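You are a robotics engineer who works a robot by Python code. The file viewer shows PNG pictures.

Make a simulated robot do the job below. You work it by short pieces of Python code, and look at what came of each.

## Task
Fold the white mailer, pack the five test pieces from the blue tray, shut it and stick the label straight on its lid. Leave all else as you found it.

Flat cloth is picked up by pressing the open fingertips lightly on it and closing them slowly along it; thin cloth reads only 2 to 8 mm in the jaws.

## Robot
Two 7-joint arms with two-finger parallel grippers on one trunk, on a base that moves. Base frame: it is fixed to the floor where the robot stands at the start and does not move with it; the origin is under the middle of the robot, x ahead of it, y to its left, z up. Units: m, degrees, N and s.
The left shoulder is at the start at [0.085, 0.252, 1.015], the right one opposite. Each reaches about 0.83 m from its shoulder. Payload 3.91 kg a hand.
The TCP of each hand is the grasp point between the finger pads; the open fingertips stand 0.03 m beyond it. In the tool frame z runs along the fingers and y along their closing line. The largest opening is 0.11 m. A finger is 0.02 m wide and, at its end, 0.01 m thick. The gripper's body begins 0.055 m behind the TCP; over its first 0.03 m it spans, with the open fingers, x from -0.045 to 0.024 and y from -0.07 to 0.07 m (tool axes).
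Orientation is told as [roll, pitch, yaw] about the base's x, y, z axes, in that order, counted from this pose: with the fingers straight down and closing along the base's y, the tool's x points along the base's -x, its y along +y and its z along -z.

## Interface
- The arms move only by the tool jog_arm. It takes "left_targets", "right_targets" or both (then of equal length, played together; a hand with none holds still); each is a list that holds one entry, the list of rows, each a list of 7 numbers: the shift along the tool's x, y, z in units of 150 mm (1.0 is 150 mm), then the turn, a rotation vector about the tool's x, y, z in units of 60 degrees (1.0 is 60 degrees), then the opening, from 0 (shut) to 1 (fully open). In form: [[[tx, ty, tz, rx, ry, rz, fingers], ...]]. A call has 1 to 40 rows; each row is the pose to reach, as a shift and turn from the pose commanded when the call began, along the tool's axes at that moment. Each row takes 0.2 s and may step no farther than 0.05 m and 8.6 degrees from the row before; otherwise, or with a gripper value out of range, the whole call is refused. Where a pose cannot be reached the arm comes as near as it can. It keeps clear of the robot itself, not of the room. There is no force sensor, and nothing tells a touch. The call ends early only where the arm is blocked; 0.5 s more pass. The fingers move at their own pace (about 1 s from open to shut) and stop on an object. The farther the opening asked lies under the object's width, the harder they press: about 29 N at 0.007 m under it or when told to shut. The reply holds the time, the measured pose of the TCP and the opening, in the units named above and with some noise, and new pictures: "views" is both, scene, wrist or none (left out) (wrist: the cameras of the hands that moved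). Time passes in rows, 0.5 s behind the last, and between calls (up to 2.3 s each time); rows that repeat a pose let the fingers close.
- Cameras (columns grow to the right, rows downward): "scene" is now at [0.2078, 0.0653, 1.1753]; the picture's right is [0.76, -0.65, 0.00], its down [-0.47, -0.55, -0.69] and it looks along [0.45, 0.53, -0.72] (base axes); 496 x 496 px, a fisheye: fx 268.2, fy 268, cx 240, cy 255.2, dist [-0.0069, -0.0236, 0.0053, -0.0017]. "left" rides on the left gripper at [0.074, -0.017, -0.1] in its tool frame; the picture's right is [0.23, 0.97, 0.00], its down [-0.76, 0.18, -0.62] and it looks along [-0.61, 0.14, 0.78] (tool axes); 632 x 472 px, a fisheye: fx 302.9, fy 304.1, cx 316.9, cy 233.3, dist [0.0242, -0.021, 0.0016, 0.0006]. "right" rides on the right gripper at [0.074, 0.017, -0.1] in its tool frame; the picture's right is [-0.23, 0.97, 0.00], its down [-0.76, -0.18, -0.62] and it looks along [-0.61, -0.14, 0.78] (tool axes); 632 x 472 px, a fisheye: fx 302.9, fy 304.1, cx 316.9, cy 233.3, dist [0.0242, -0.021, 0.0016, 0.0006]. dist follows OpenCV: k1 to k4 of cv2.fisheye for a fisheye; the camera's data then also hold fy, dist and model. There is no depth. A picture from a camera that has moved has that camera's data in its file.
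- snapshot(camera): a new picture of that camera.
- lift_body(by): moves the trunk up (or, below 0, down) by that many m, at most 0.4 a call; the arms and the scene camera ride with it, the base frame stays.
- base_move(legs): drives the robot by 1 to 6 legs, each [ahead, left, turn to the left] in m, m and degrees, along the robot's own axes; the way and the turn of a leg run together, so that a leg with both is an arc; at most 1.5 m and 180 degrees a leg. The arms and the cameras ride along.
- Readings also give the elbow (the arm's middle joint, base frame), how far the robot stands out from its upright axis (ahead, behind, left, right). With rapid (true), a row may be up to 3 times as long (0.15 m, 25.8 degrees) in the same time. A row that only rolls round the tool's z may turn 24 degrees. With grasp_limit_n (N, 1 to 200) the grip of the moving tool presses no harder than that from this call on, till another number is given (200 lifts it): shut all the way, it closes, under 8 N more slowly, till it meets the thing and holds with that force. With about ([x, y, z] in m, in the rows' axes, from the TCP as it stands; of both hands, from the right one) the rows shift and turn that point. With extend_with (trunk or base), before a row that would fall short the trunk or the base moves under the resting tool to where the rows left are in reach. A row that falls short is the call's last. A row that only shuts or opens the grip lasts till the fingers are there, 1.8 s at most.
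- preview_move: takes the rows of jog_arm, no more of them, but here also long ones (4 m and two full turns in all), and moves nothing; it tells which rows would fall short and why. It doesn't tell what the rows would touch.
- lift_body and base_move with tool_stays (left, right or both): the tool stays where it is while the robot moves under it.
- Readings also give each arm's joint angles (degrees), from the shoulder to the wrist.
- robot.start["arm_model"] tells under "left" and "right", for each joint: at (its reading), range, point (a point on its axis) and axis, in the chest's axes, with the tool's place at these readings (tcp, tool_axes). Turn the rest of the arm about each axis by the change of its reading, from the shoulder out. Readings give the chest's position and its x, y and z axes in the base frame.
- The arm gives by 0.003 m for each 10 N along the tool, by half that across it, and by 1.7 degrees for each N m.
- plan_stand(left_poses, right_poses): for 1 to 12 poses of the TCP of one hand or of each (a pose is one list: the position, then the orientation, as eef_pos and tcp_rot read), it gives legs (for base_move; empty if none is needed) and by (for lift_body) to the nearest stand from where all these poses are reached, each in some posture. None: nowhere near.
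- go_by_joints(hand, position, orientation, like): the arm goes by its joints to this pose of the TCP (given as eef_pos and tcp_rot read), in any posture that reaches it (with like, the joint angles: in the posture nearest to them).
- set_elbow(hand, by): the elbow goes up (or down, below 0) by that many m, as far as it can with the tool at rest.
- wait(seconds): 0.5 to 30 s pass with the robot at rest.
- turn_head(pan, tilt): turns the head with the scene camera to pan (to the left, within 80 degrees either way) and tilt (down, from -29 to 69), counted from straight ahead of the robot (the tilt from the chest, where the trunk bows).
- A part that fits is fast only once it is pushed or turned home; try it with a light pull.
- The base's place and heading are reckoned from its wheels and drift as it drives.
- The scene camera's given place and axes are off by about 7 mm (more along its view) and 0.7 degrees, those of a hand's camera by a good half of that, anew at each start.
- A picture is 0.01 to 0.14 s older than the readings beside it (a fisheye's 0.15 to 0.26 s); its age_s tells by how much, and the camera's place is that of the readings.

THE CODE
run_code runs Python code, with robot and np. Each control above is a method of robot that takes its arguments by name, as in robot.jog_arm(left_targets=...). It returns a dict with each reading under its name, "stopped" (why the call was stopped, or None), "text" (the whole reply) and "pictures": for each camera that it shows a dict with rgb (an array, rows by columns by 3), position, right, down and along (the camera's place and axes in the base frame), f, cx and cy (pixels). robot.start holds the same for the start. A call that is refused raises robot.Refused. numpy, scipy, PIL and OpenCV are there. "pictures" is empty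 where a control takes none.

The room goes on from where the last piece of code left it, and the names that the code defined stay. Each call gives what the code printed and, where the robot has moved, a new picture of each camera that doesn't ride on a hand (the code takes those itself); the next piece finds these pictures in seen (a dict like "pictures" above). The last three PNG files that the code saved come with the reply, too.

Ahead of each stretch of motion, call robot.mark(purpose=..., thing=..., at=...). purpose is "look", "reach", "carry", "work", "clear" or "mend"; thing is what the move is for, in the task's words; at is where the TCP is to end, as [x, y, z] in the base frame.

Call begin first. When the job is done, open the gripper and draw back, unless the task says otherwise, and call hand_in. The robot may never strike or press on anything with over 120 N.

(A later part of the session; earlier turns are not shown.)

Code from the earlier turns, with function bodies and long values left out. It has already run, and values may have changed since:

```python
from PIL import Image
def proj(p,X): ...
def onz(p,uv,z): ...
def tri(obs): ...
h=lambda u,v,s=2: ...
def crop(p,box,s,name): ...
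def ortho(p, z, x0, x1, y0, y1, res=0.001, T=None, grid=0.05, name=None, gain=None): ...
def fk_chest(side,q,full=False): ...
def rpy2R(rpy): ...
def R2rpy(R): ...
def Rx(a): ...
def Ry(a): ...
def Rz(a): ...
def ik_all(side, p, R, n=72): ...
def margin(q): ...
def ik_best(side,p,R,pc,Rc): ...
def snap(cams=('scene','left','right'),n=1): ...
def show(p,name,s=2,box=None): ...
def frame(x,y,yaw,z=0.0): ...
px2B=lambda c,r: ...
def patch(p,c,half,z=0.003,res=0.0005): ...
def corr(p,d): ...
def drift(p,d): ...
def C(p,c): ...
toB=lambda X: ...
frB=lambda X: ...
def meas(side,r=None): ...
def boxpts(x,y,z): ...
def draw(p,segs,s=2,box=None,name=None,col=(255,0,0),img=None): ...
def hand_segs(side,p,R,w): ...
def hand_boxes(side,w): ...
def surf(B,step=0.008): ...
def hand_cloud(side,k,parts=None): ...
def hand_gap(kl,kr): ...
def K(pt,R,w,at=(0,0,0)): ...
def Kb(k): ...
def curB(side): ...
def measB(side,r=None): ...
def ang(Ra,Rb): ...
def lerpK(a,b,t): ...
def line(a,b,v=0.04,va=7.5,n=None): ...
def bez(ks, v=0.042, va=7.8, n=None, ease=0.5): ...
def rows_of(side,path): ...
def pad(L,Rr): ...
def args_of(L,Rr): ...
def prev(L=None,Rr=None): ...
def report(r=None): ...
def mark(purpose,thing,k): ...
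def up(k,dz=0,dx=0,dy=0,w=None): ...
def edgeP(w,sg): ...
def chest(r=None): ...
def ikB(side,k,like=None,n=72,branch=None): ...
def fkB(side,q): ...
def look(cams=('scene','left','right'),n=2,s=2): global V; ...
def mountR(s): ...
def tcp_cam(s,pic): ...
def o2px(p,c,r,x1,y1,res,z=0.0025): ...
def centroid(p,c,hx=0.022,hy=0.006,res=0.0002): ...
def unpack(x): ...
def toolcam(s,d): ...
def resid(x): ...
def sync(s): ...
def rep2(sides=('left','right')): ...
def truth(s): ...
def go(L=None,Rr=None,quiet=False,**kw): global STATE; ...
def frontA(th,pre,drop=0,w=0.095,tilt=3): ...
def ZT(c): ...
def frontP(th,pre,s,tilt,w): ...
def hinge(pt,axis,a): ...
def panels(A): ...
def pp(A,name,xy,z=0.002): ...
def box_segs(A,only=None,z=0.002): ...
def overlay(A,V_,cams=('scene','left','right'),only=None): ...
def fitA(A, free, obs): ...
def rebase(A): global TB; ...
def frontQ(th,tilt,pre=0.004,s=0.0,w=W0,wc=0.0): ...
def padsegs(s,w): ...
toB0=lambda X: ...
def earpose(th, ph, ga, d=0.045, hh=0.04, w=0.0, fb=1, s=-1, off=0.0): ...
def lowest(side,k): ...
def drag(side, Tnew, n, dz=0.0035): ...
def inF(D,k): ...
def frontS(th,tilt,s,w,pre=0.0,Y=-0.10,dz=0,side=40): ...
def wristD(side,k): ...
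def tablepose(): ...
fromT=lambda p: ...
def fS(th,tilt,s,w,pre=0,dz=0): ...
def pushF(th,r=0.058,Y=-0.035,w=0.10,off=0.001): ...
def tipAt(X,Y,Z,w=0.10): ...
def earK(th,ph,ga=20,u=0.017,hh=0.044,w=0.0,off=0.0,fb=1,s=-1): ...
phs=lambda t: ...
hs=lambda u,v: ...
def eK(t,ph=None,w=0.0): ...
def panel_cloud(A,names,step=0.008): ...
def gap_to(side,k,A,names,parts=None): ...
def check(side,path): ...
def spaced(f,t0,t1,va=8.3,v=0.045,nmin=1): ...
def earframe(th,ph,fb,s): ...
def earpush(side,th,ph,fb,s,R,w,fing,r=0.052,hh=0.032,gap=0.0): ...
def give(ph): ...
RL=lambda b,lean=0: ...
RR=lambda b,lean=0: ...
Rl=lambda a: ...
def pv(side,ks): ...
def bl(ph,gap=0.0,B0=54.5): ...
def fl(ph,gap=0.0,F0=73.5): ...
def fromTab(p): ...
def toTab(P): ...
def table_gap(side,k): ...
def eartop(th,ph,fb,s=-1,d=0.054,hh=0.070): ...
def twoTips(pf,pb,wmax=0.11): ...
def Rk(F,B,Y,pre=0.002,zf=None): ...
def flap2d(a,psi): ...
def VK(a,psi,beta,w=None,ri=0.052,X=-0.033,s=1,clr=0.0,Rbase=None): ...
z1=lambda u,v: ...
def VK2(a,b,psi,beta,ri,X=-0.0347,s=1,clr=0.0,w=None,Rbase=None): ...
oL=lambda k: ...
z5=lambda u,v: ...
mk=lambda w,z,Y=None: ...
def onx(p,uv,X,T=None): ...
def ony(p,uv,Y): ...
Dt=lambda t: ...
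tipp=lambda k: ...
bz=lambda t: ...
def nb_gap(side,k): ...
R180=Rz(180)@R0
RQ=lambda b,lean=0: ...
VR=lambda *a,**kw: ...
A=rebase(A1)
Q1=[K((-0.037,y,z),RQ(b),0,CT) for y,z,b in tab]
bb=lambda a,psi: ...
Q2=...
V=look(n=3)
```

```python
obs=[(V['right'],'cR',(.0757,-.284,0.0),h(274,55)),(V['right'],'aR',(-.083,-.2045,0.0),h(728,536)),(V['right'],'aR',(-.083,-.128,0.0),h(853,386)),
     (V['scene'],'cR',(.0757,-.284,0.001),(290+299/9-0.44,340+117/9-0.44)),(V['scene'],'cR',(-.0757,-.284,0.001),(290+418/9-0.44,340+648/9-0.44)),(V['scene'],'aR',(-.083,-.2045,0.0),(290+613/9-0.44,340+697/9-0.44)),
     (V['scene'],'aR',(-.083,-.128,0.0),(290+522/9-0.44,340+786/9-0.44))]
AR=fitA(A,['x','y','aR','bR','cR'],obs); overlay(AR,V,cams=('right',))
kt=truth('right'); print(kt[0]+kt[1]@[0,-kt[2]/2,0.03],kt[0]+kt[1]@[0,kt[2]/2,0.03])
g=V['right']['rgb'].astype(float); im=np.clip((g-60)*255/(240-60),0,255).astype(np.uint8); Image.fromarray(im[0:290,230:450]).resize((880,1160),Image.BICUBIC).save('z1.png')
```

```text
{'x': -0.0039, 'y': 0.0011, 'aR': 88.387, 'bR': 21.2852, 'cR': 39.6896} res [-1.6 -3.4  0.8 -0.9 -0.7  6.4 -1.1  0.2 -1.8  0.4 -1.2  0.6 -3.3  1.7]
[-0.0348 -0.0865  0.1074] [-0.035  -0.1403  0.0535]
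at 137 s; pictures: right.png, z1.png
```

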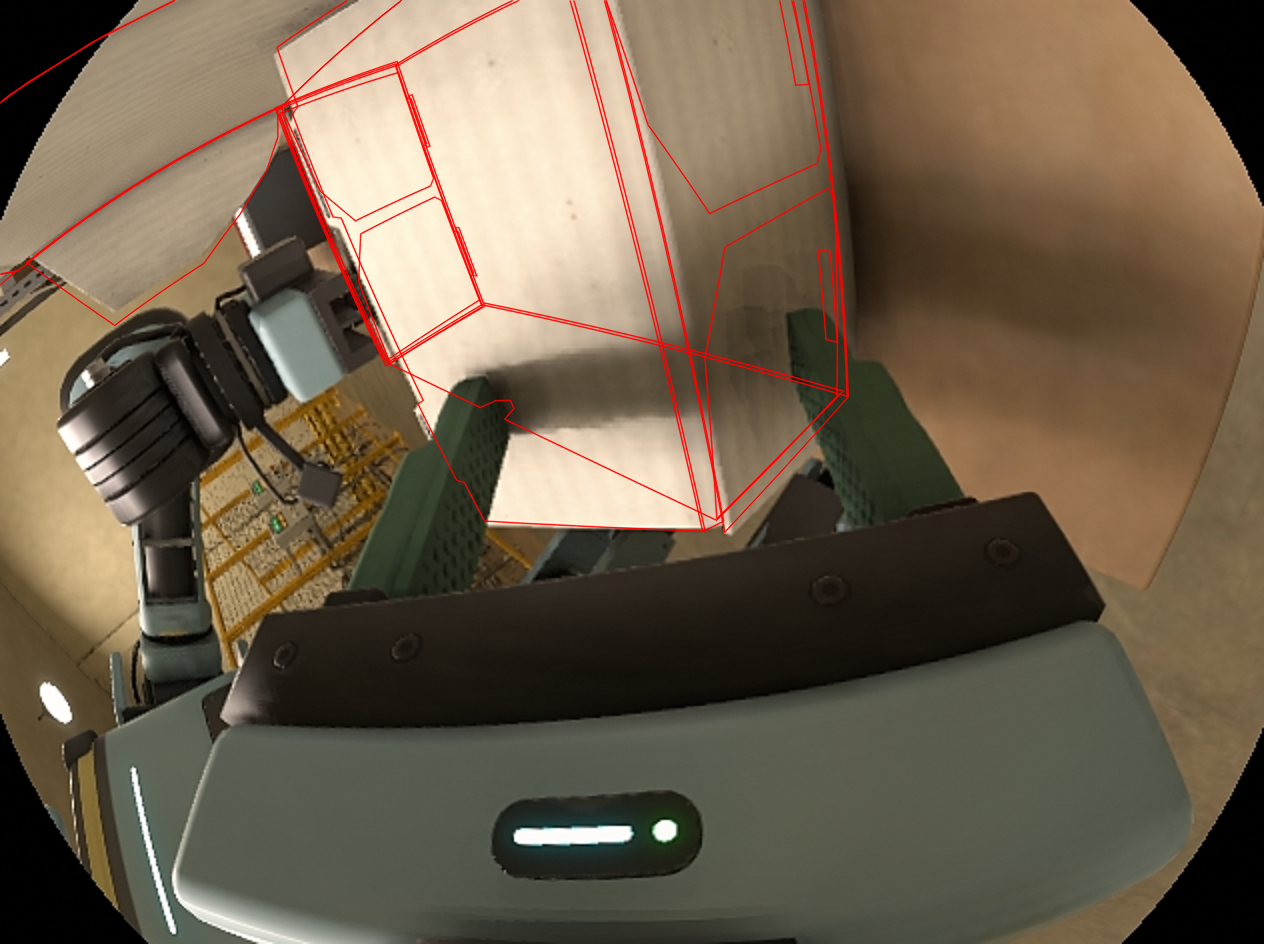

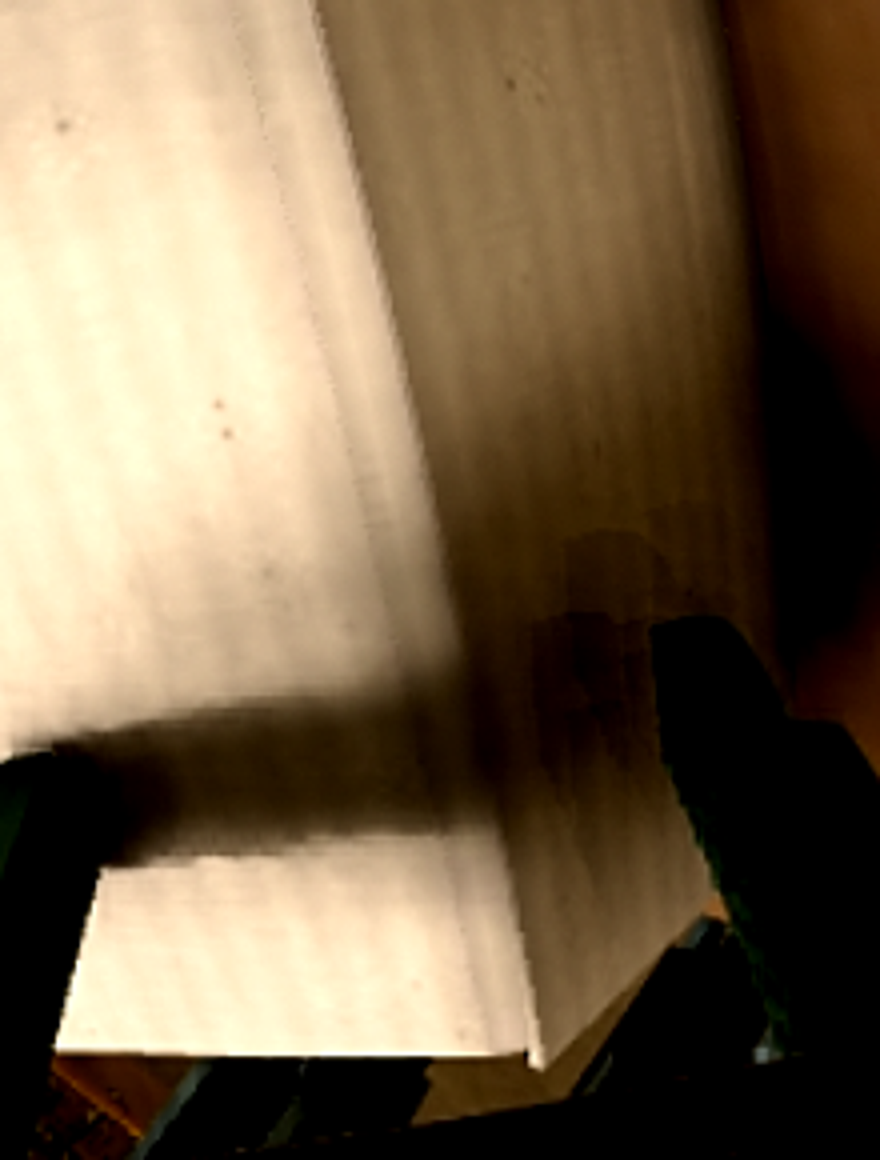

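```python
oR=lambda k:up(k,-0.0005,-0.001,0.0003)
Q3=[oR(VR(a,b,psi,be,ri,clr=0.003)) for a,b,psi,be,ri in[(84,78,167,38,0.046),(83,88,186,31,0.046),(84,90,205,24,0.048)]]
for k in Q3: print(np.round(k[0]+k[1]@np.array([0,-k[2]/2,0.03]),4),np.round(k[0]+k[1]@np.array([0,k[2]/2,0.03]),4),round(k[2],4))
print(check('right',Q3))
r=go(None,Q3)
V=look(n=2); AR.update(aR=84,bR=90,cR=31); overlay(AR,V,cams=('right',)); show(V['scene'],'z3.png',9,(290,340,410,445))
```

```text
[-0.038  -0.0844  0.0901] [-0.038  -0.1368  0.0491] 0.0665
[-0.038  -0.0843  0.0737] [-0.038  -0.1368  0.0421] 0.0613
[-0.038  -0.0848  0.0579] [-0.038  -0.1354  0.0354] 0.0554
[]
t 137.8 q L [68.2, 13.1, -84.4, 98.4, 54.8, -91.6, 83.6] R [47.2, 62.1, -55.4, 117.1, -102.4, 67.3, 43.9]
left true [-0.0343  0.1226  0.0376] true-cmd mm [-0.3 -1.9  4.4] rot [-0.1   0.06  0.11] w 0.009
right true [-0.0373 -0.1203  0.074 ] true-cmd mm [ 0.7  2.  -0.1] rot [-0.06 -0.21 -0.15] w 0.0551
at 138 s; pictures: scene, left.png, right.png, z3.png
```

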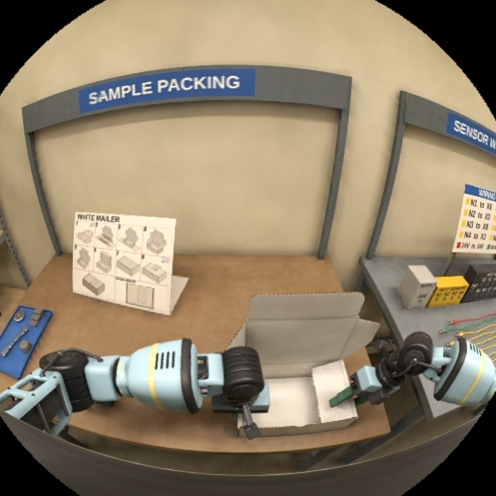

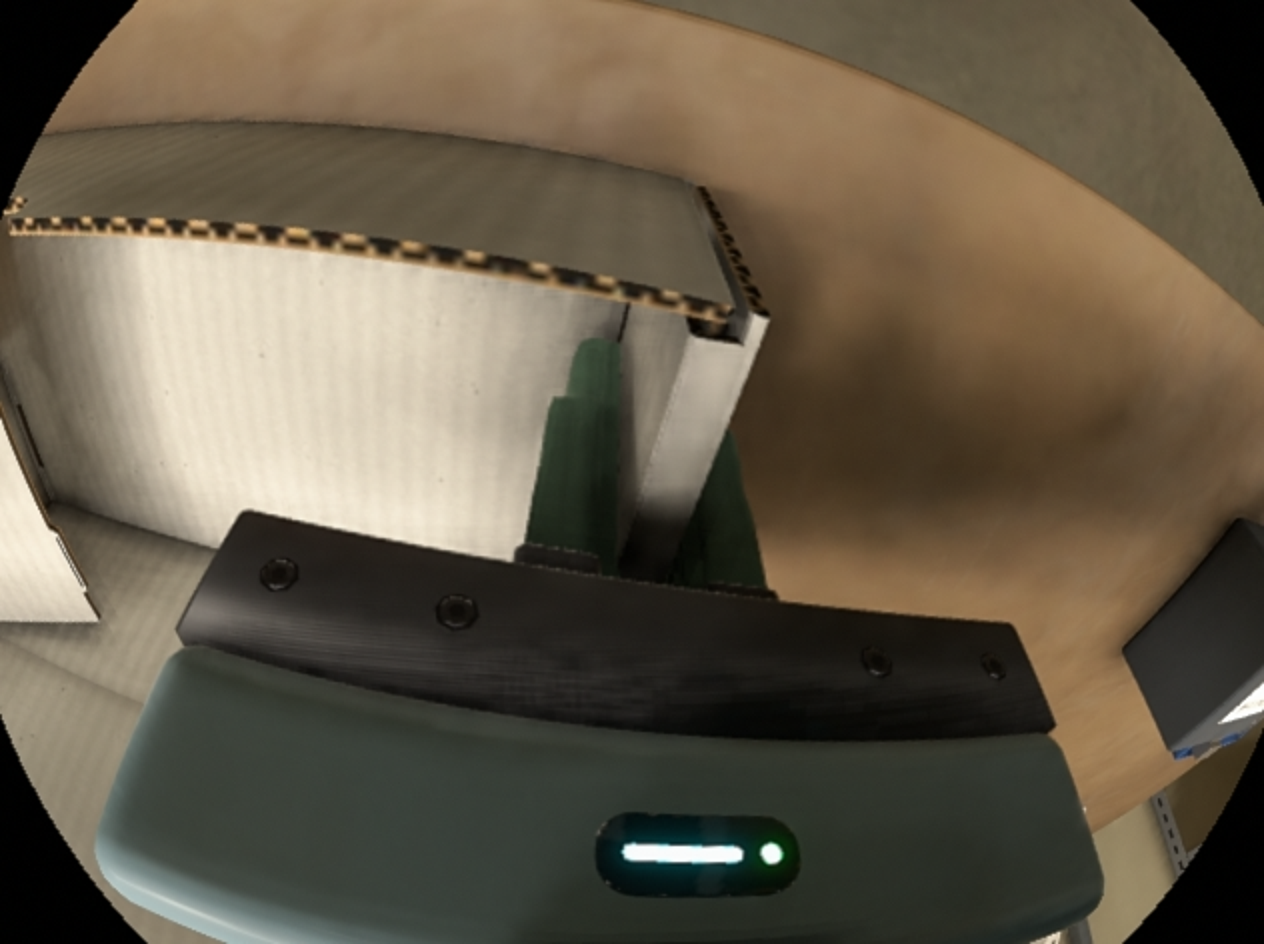

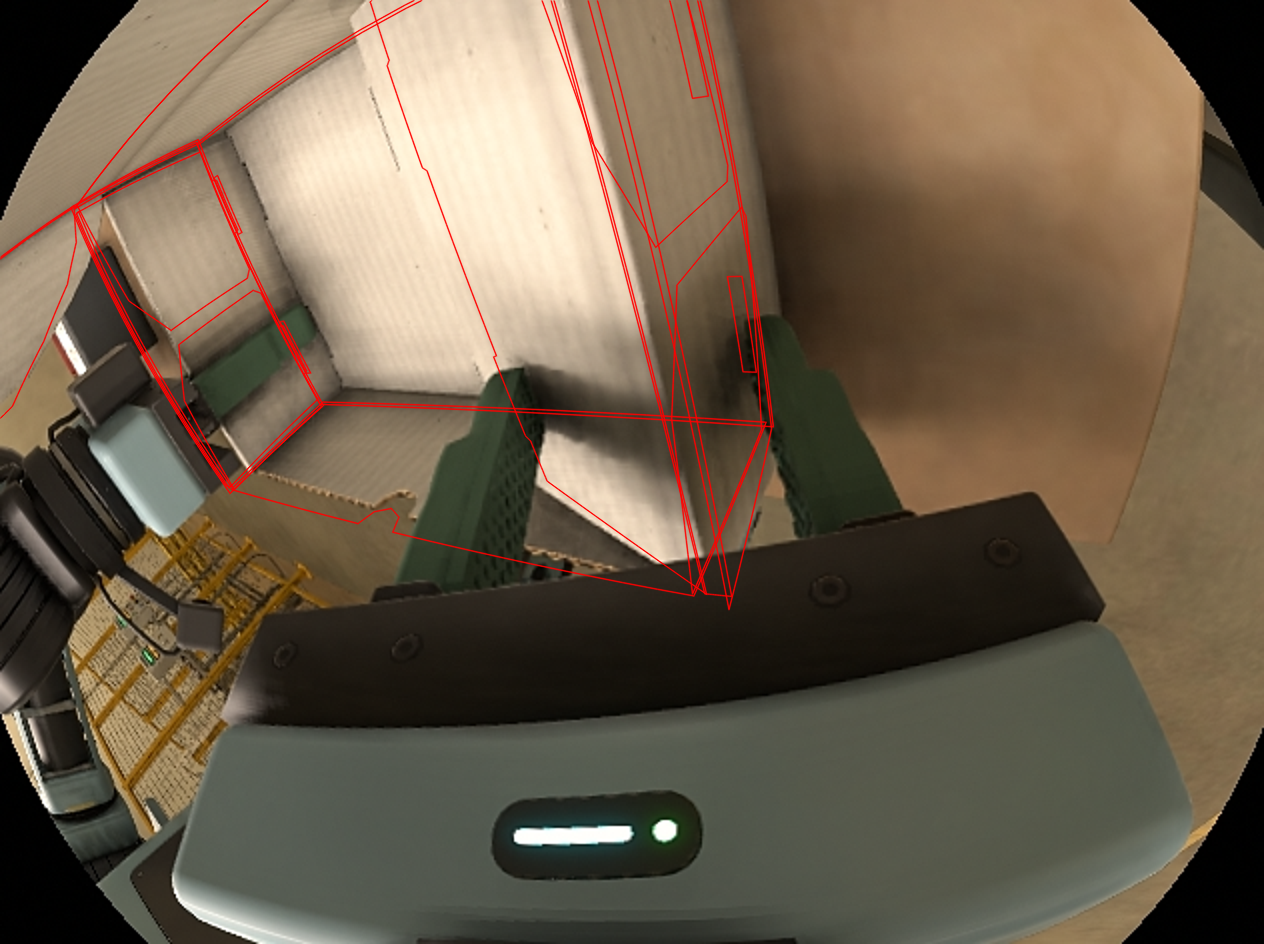

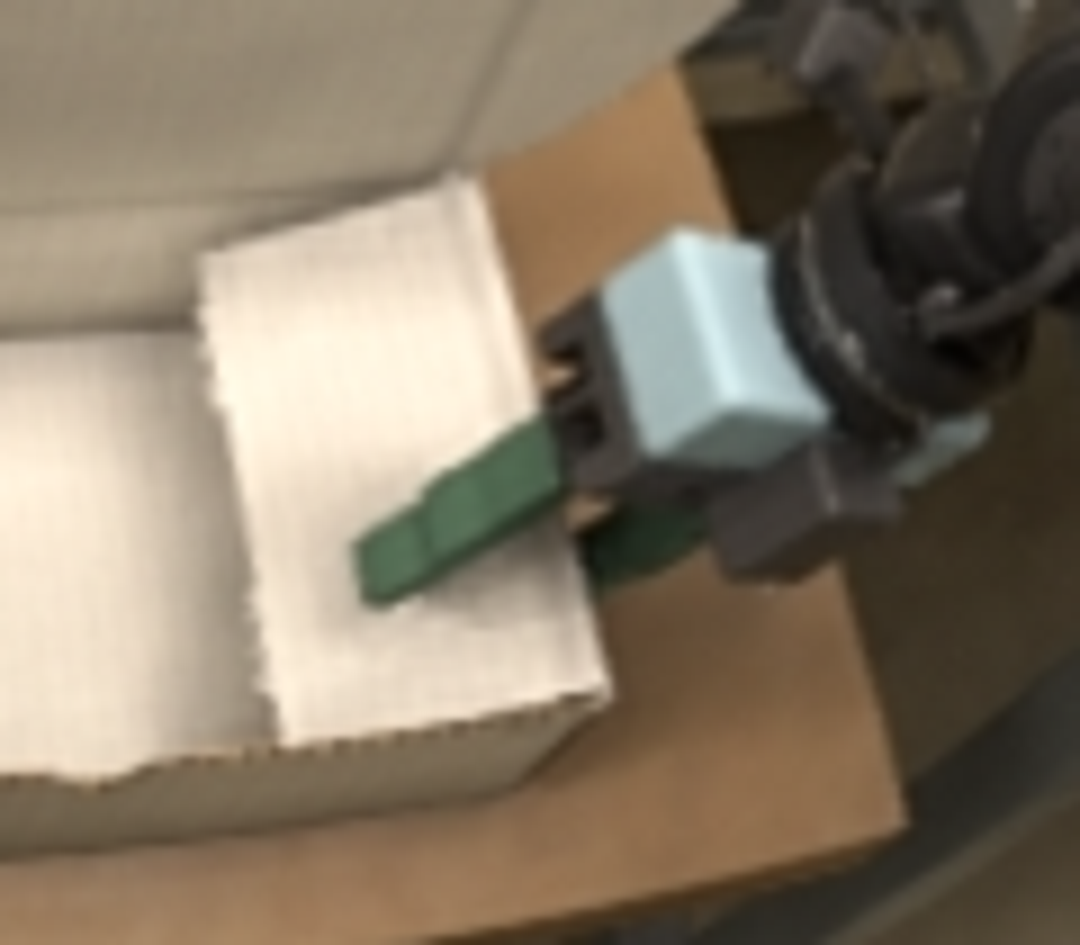

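```python
V=look(n=3); rep2(); AR=dict(A); AR.update(aR=88,bR=90,cR=27); overlay(AR,V,cams=('right',))
```

```text
left true [-0.0343  0.1226  0.0376] true-cmd mm [-0.3 -1.9  4.4] rot [-0.1   0.06  0.11] w 0.009
right true [-0.0373 -0.1203  0.074 ] true-cmd mm [ 0.7  2.  -0.1] rot [-0.06 -0.21 -0.15] w 0.0551
at 138 s; pictures: scene.png, left.png, right.png
```

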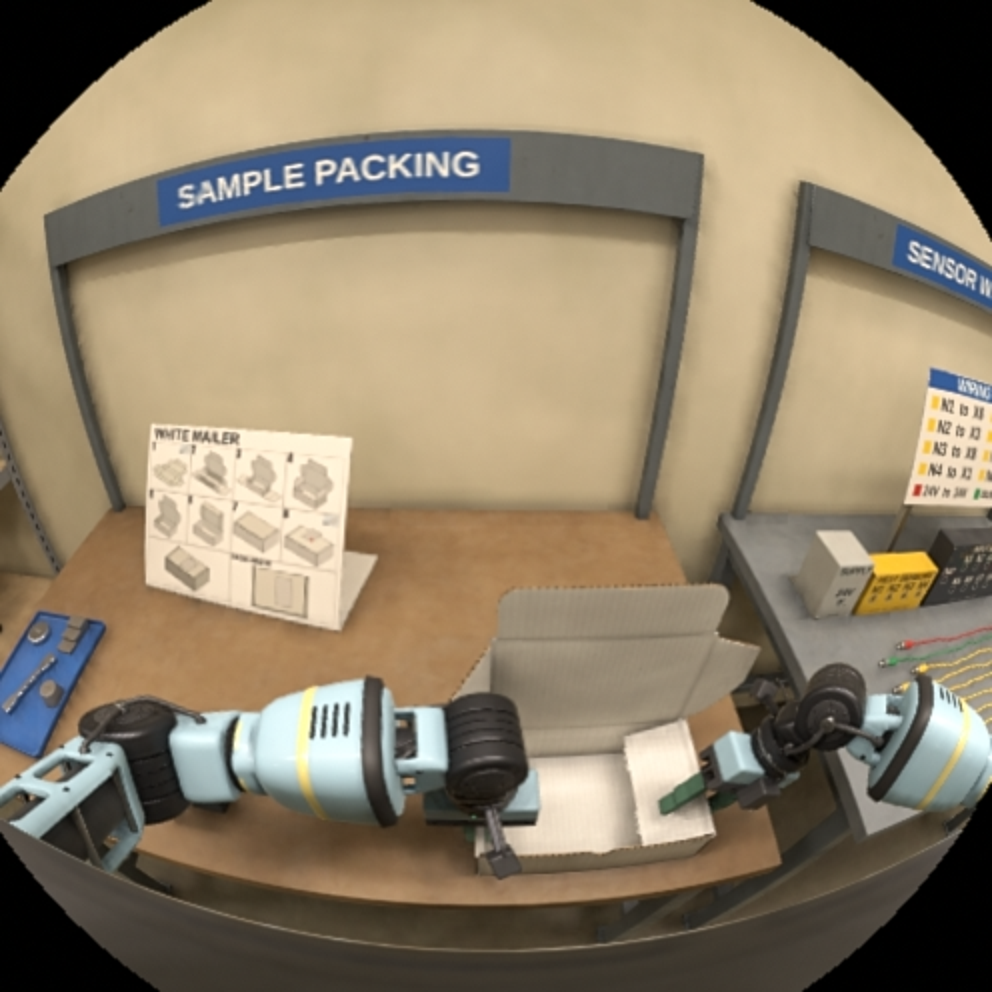

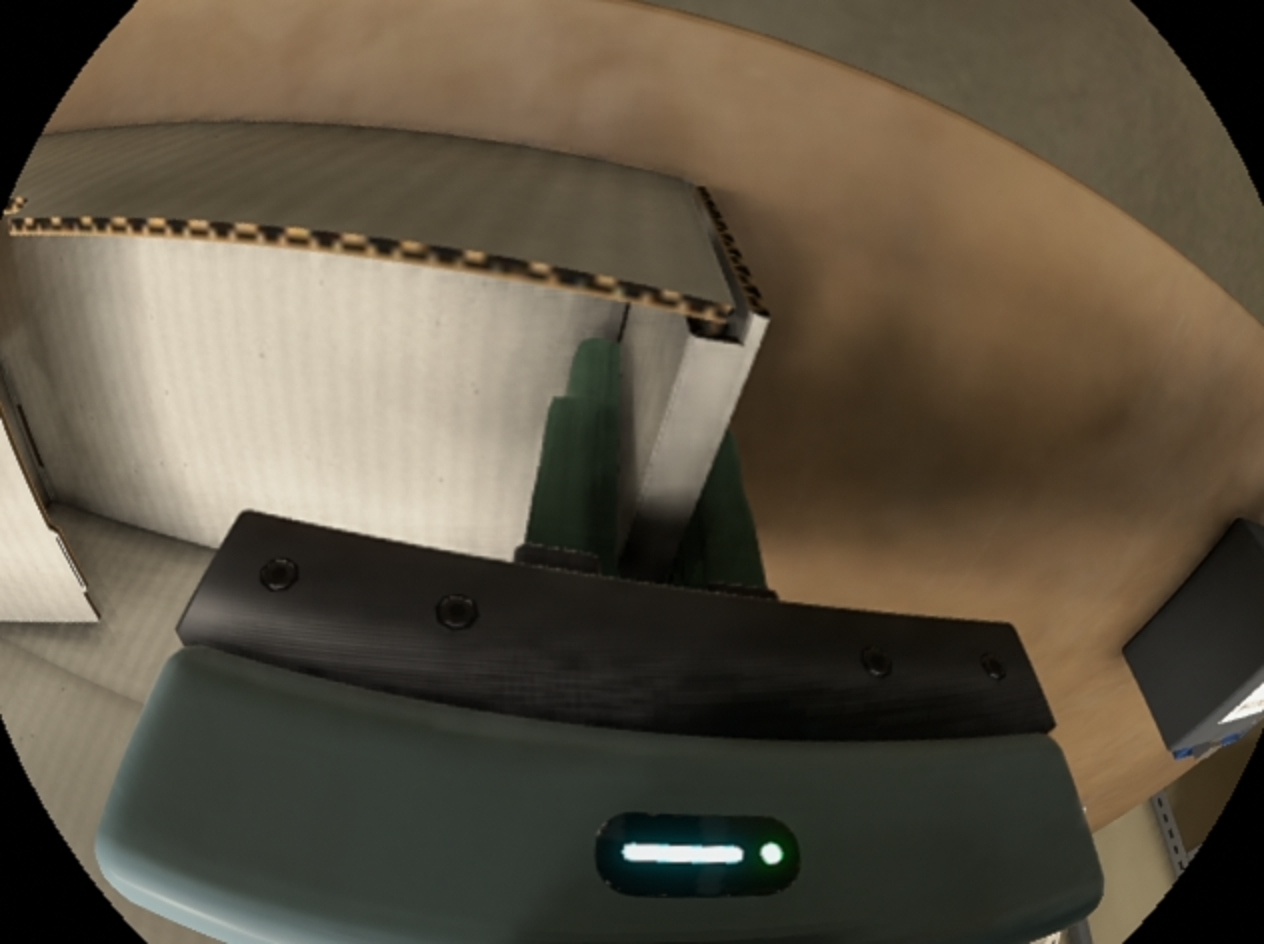

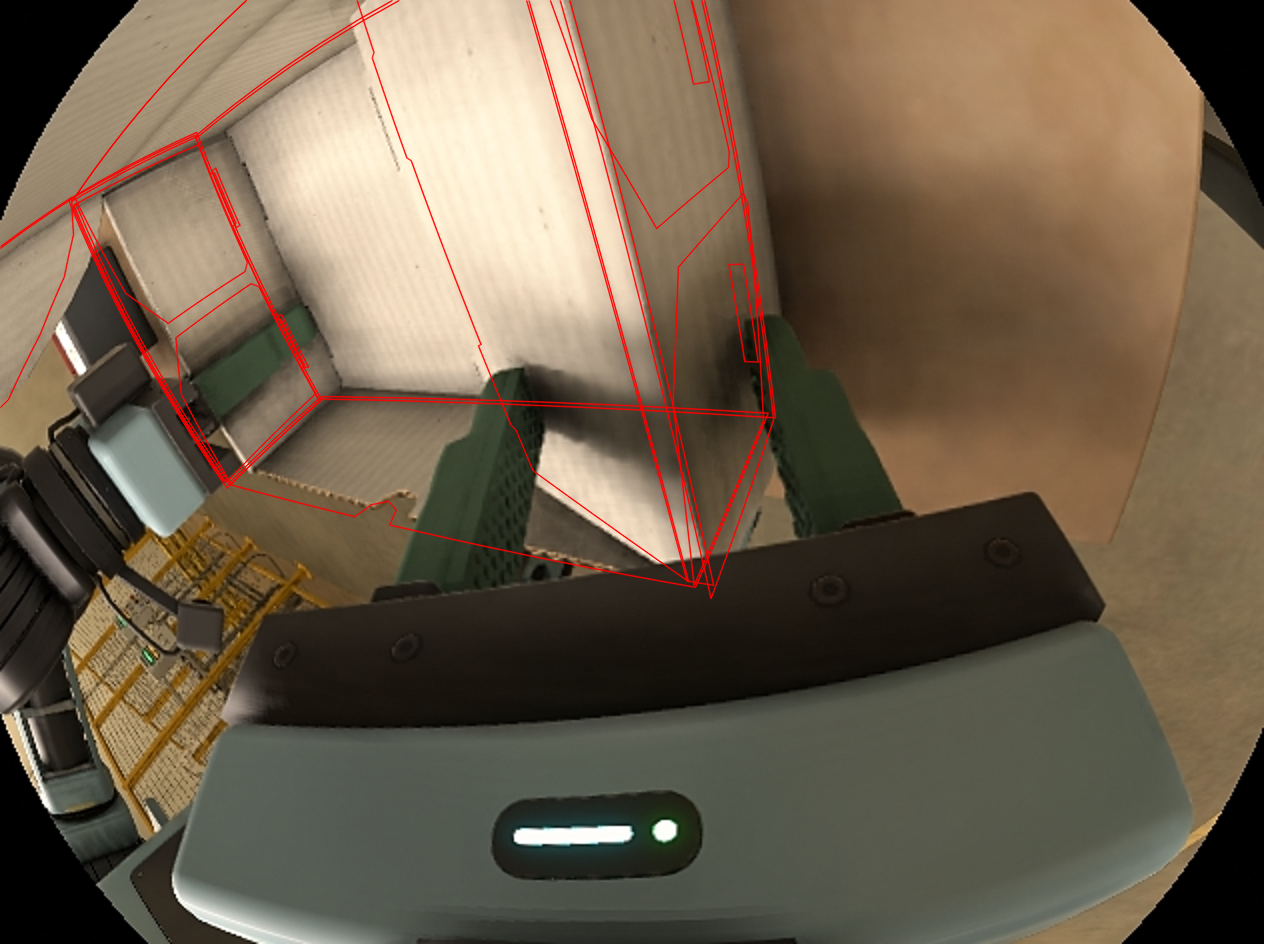

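```python
oR=lambda k:up(k,0.0,-0.001,-0.003)
Q4=[oR(VR(a,b,psi,be,ri,clr=c)) for a,b,psi,be,ri,c in[(85.5,90,223,16,0.055,0.002),(87,90,239,9,0.063,0.001),(88.5,90,250,3,0.068,0.0005)]]
zt=0.0425
Q4+=[oR((np.array([-0.037,-0.1295+w_/2,zt+dz]),R180,wc)) for w_,wc,dz in[(0.020,0.019,0),(0.0095,0.006,0.0005),(0.0095,0.0,0.0005),(0.0095,0.0,0.0005)]]
for k in Q4: print(np.round(k[0]+k[1]@np.array([0,-k[2]/2,0.03]),4),np.round(k[0]+k[1]@np.array([0,k[2]/2,0.03]),4),round(k[2],4),round(gap_to('right',k,A,['lid','dR']),3))
print(check('right',Q4))
r=go(None,Q4)
V=look(n=2); A.update(aR=90,bR=90,cR=90,eFR=90,eBR=90); overlay(A,V,cams=('right',)); show(V['scene'],'z3.png',9,(290,340,410,445))
```

```text
[-0.038  -0.0891  0.041 ] [-0.038  -0.1361  0.0276] 0.0489 0.015
[-0.038  -0.0947  0.0243] [-0.038  -0.1339  0.0181] 0.0397 0.015
[-0.038  -0.1018  0.0141] [-0.038  -0.1328  0.0125] 0.031 0.016
[-0.038  -0.113   0.0125] [-0.038  -0.132   0.0125] 0.019 0.015
[-0.038  -0.1248  0.013 ] [-0.038  -0.1308  0.013 ] 0.006 0.015
[-0.038  -0.1278  0.013 ] [-0.038  -0.1278  0.013 ] 0.0 0.015
[-0.038  -0.1278  0.013 ] [-0.038  -0.1278  0.013 ] 0.0 0.015
[]
t 139.7 q L [68.2, 13.0, -84.3, 98.1, 54.9, -91.5, 83.5] R [53.0, 52.9, -63.6, 117.4, -122.4, 86.7, 57.1]
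left true [-0.0344  0.1222  0.0376] true-cmd mm [-0.4 -2.3  4.4] rot [-0.13  0.06  0.19] w 0.009
right true [-0.0376 -0.1244  0.0506] true-cmd mm [0.4 3.4 7.6] rot [ 1.53 -0.1   0.2 ] w 0.0212
at 140 s; pictures: scene, left.png, right.png, z3.png
```

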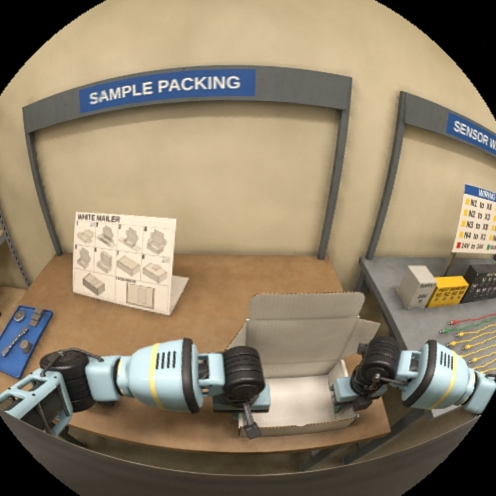

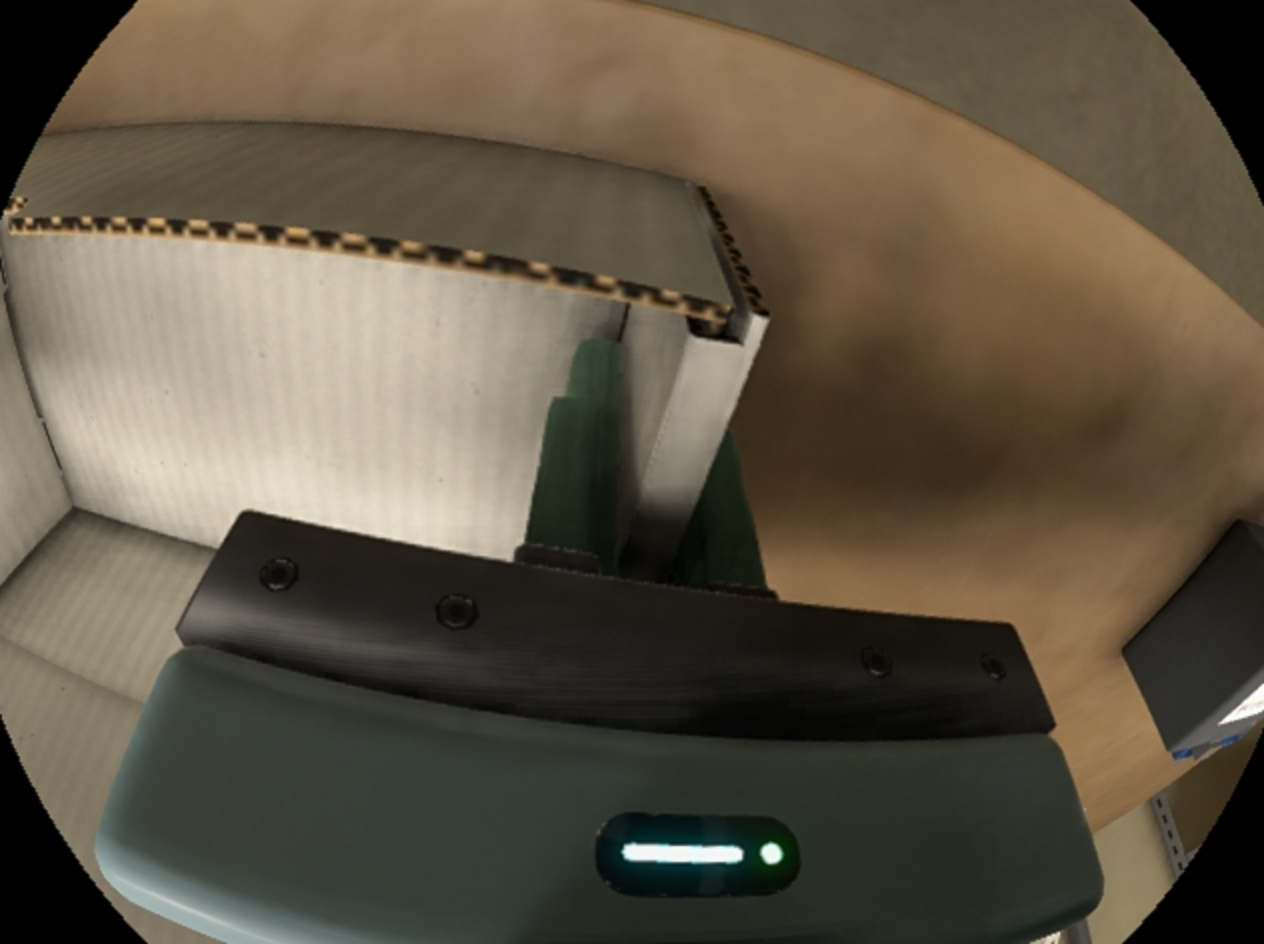

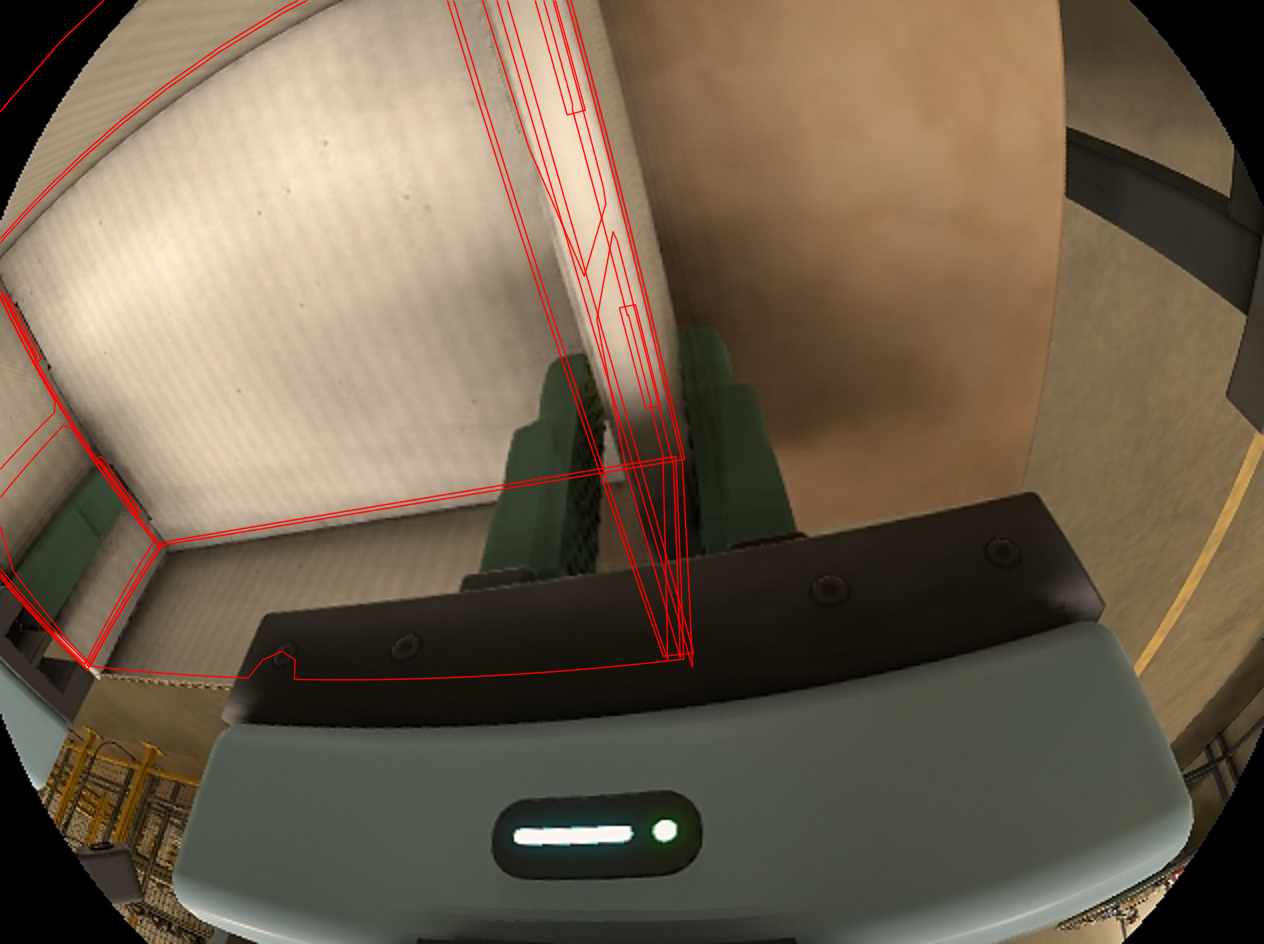

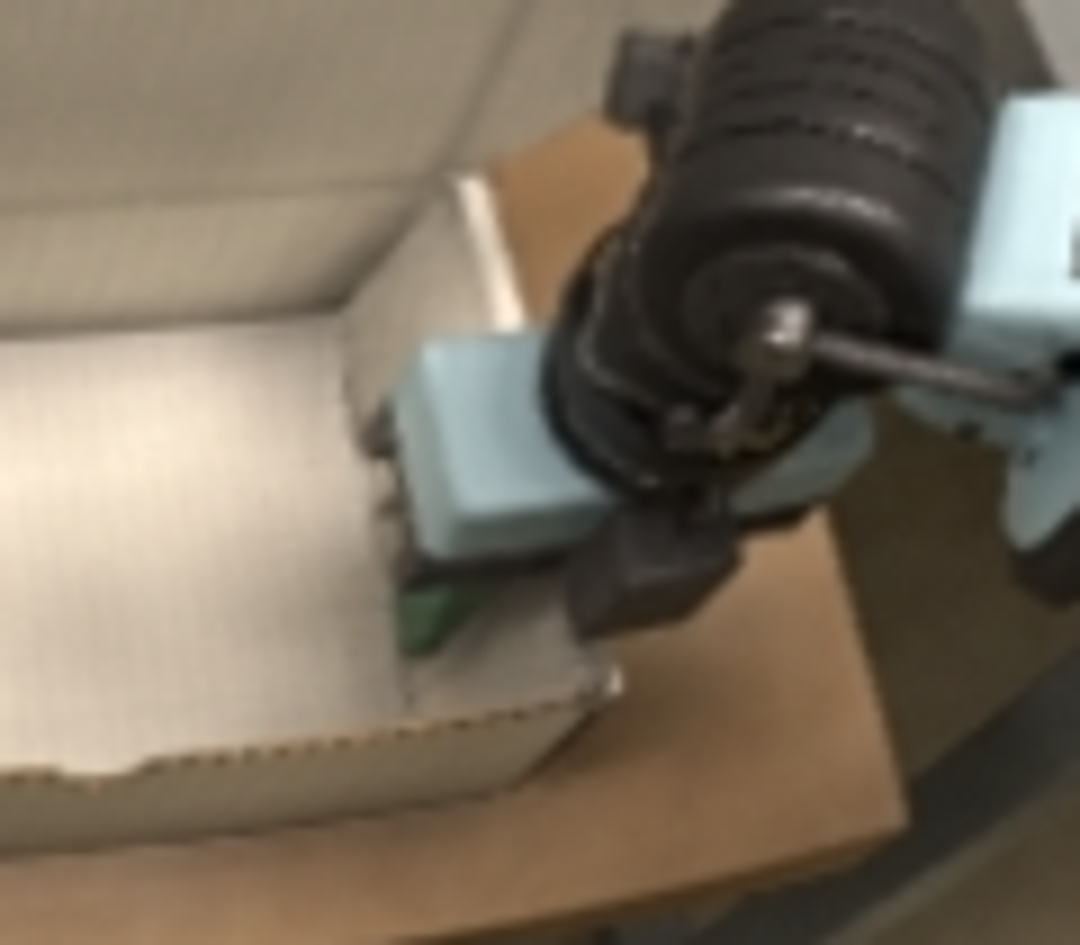

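```python
kc=curB('right')
r=go(None,[up(kc,0.006),up(kc,0.0095),up(kc,0.0095)])
V=look(n=2); overlay(A,V,cams=('right',)); show(V['scene'],'z3.png',9,(290,340,410,445))
```

```text
t 140.8 q L [68.1, 13.2, -84.3, 98.4, 54.8, -91.4, 83.7] R [53.5, 53.0, -63.8, 117.9, -123.1, 88.6, 57.8]
left true [-0.0341  0.1219  0.0376] true-cmd mm [-0.1 -2.6  4.4] rot [-0.33  0.06  0.31] w 0.009
right true [-0.0361 -0.1303  0.0532] true-cmd mm [ 1.9 -2.5  0.7] rot [-0.21 -0.15  0.11] w 0.0088
at 141 s; pictures: scene, left.png, right.png, z3.png
```

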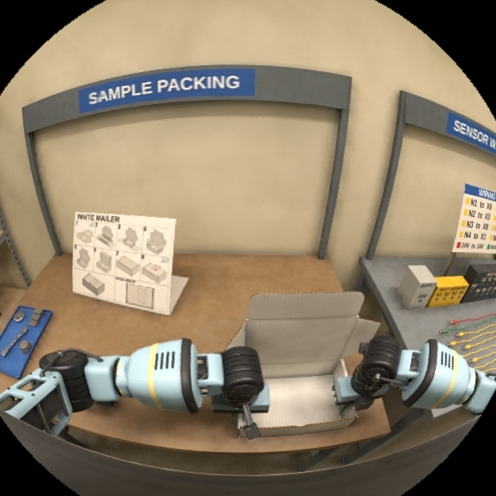

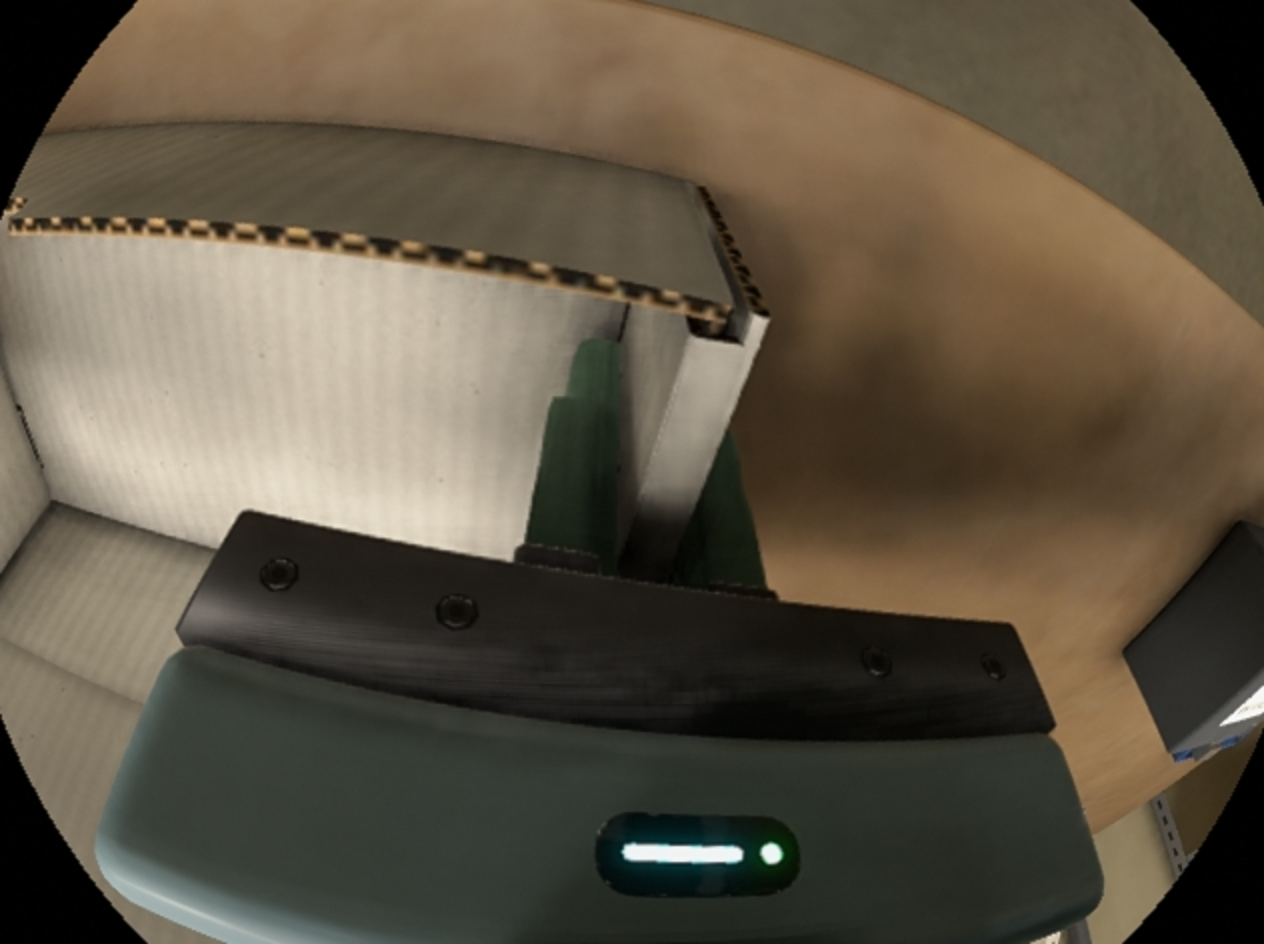

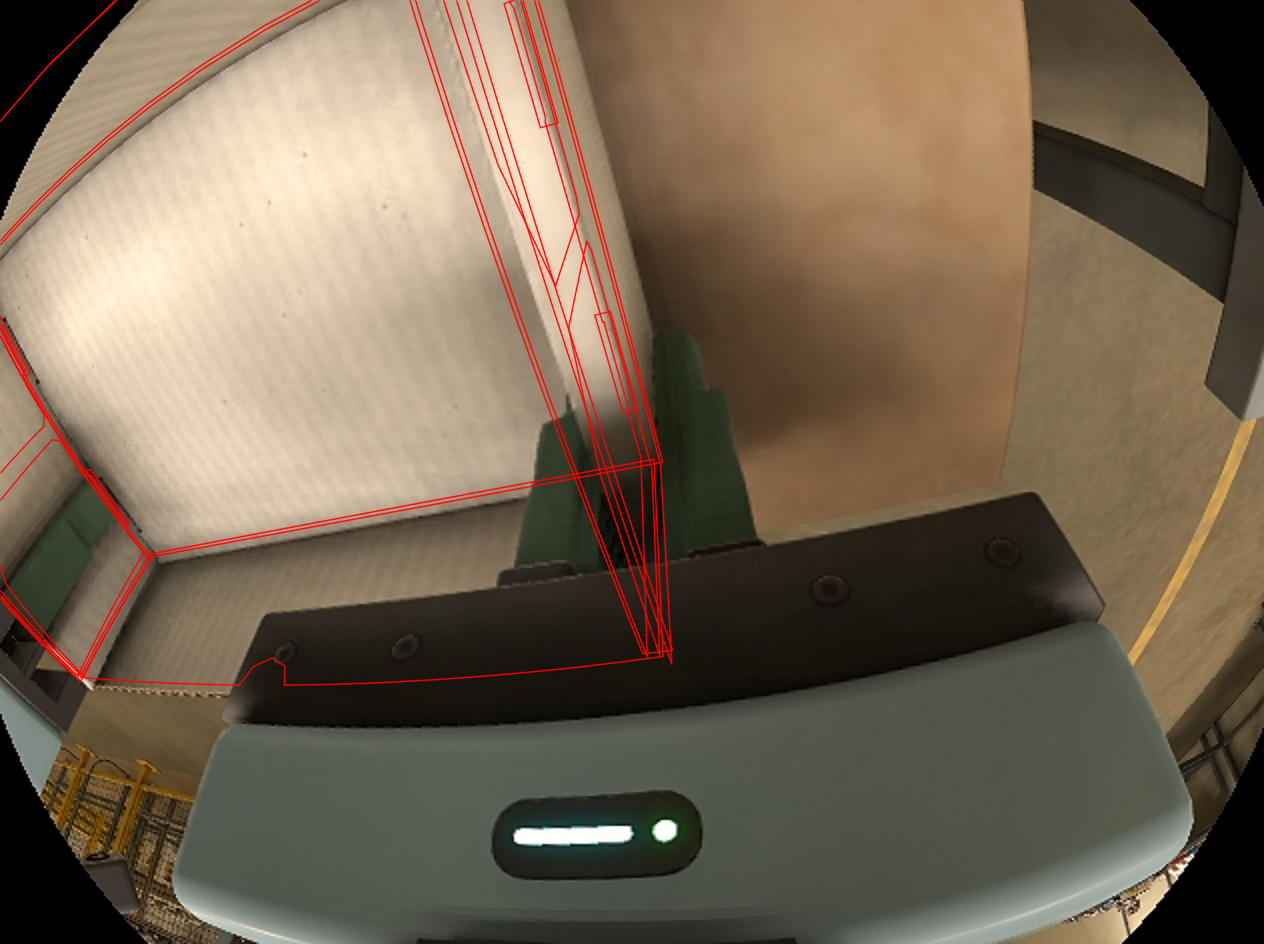

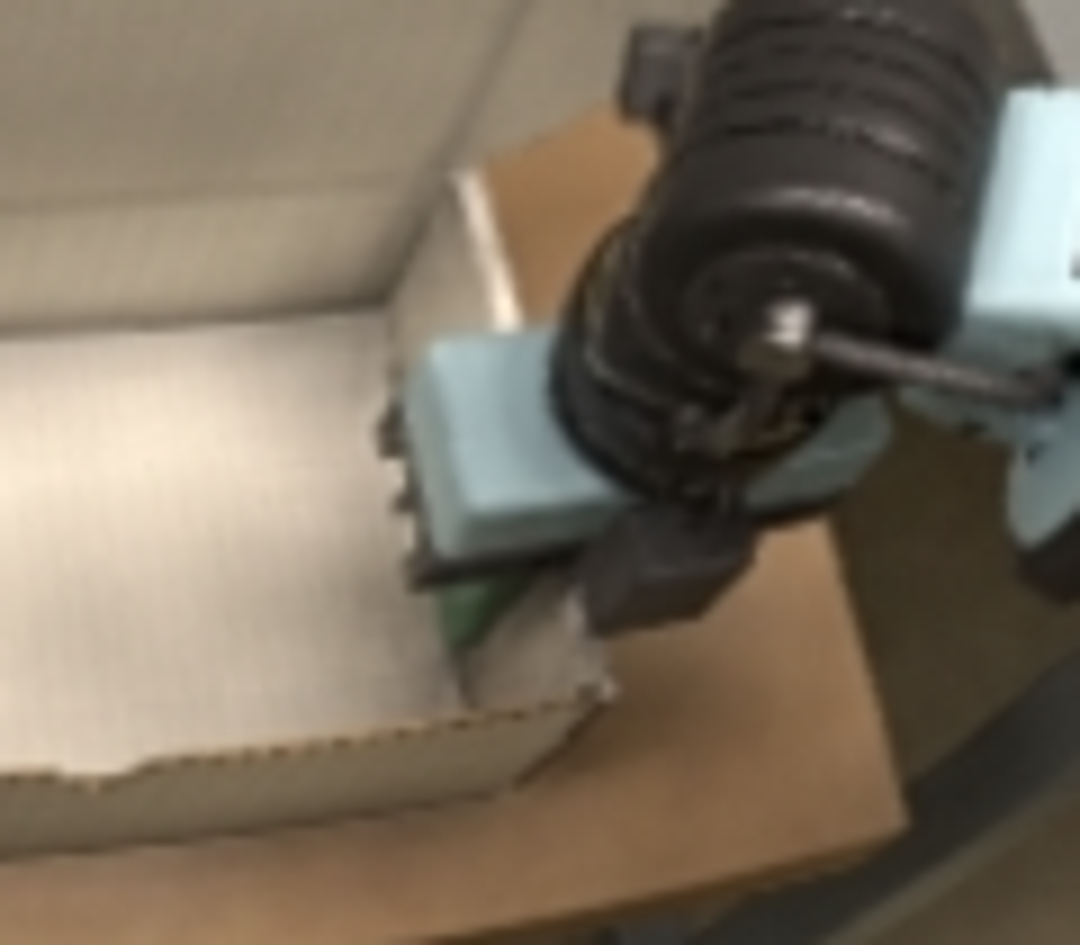

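```python
kc=up(curB('right'),0,0,-0.003)
r=go(None,[up(kc,-0.006),up(kc,-0.013),up(kc,-0.0145),up(kc,-0.0145)])
r=go(None,[up(kc,-0.003),up(kc,-0.002,w=0.026),up(kc,-0.002,w=0.026)])
V=look(n=3); show(V['scene'],'z3.png',9,(290,340,410,445)); show(V['left'],'z1.png',8,(0,120,90,280)); show(V['right'],'right.png',2)
```

```text
t 141.7 q L [68.1, 12.9, -84.3, 97.8, 54.9, -91.4, 83.5] R [54.1, 53.4, -65.0, 117.2, -122.6, 87.0, 57.2]
left true [-0.0349  0.1211  0.0381] true-cmd mm [-0.9 -3.4  4.9] rot [-0.22 -0.01  0.24] w 0.009
right true [-0.0362 -0.1308  0.0505] true-cmd mm [ 1.8 -0.  12.5] rot [ 0.18 -0.24  0.48] w 0.0091
t 142.3 q L [68.2, 13.2, -84.3, 98.4, 54.8, -91.5, 83.7] R [54.2, 53.6, -65.0, 118.1, -123.1, 87.7, 58.3]
left true [-0.0349  0.1211  0.0381] true-cmd mm [-0.9 -3.4  4.9] rot [-0.3  -0.01  0.23] w 0.009
right true [-0.0374 -0.1296  0.0507] true-cmd mm [0.6 1.2 0.2] rot [-0.25 -0.31 -0.08] w 0.0258
at 142 s; pictures: scene, z3.png, z1.png, right.png
```

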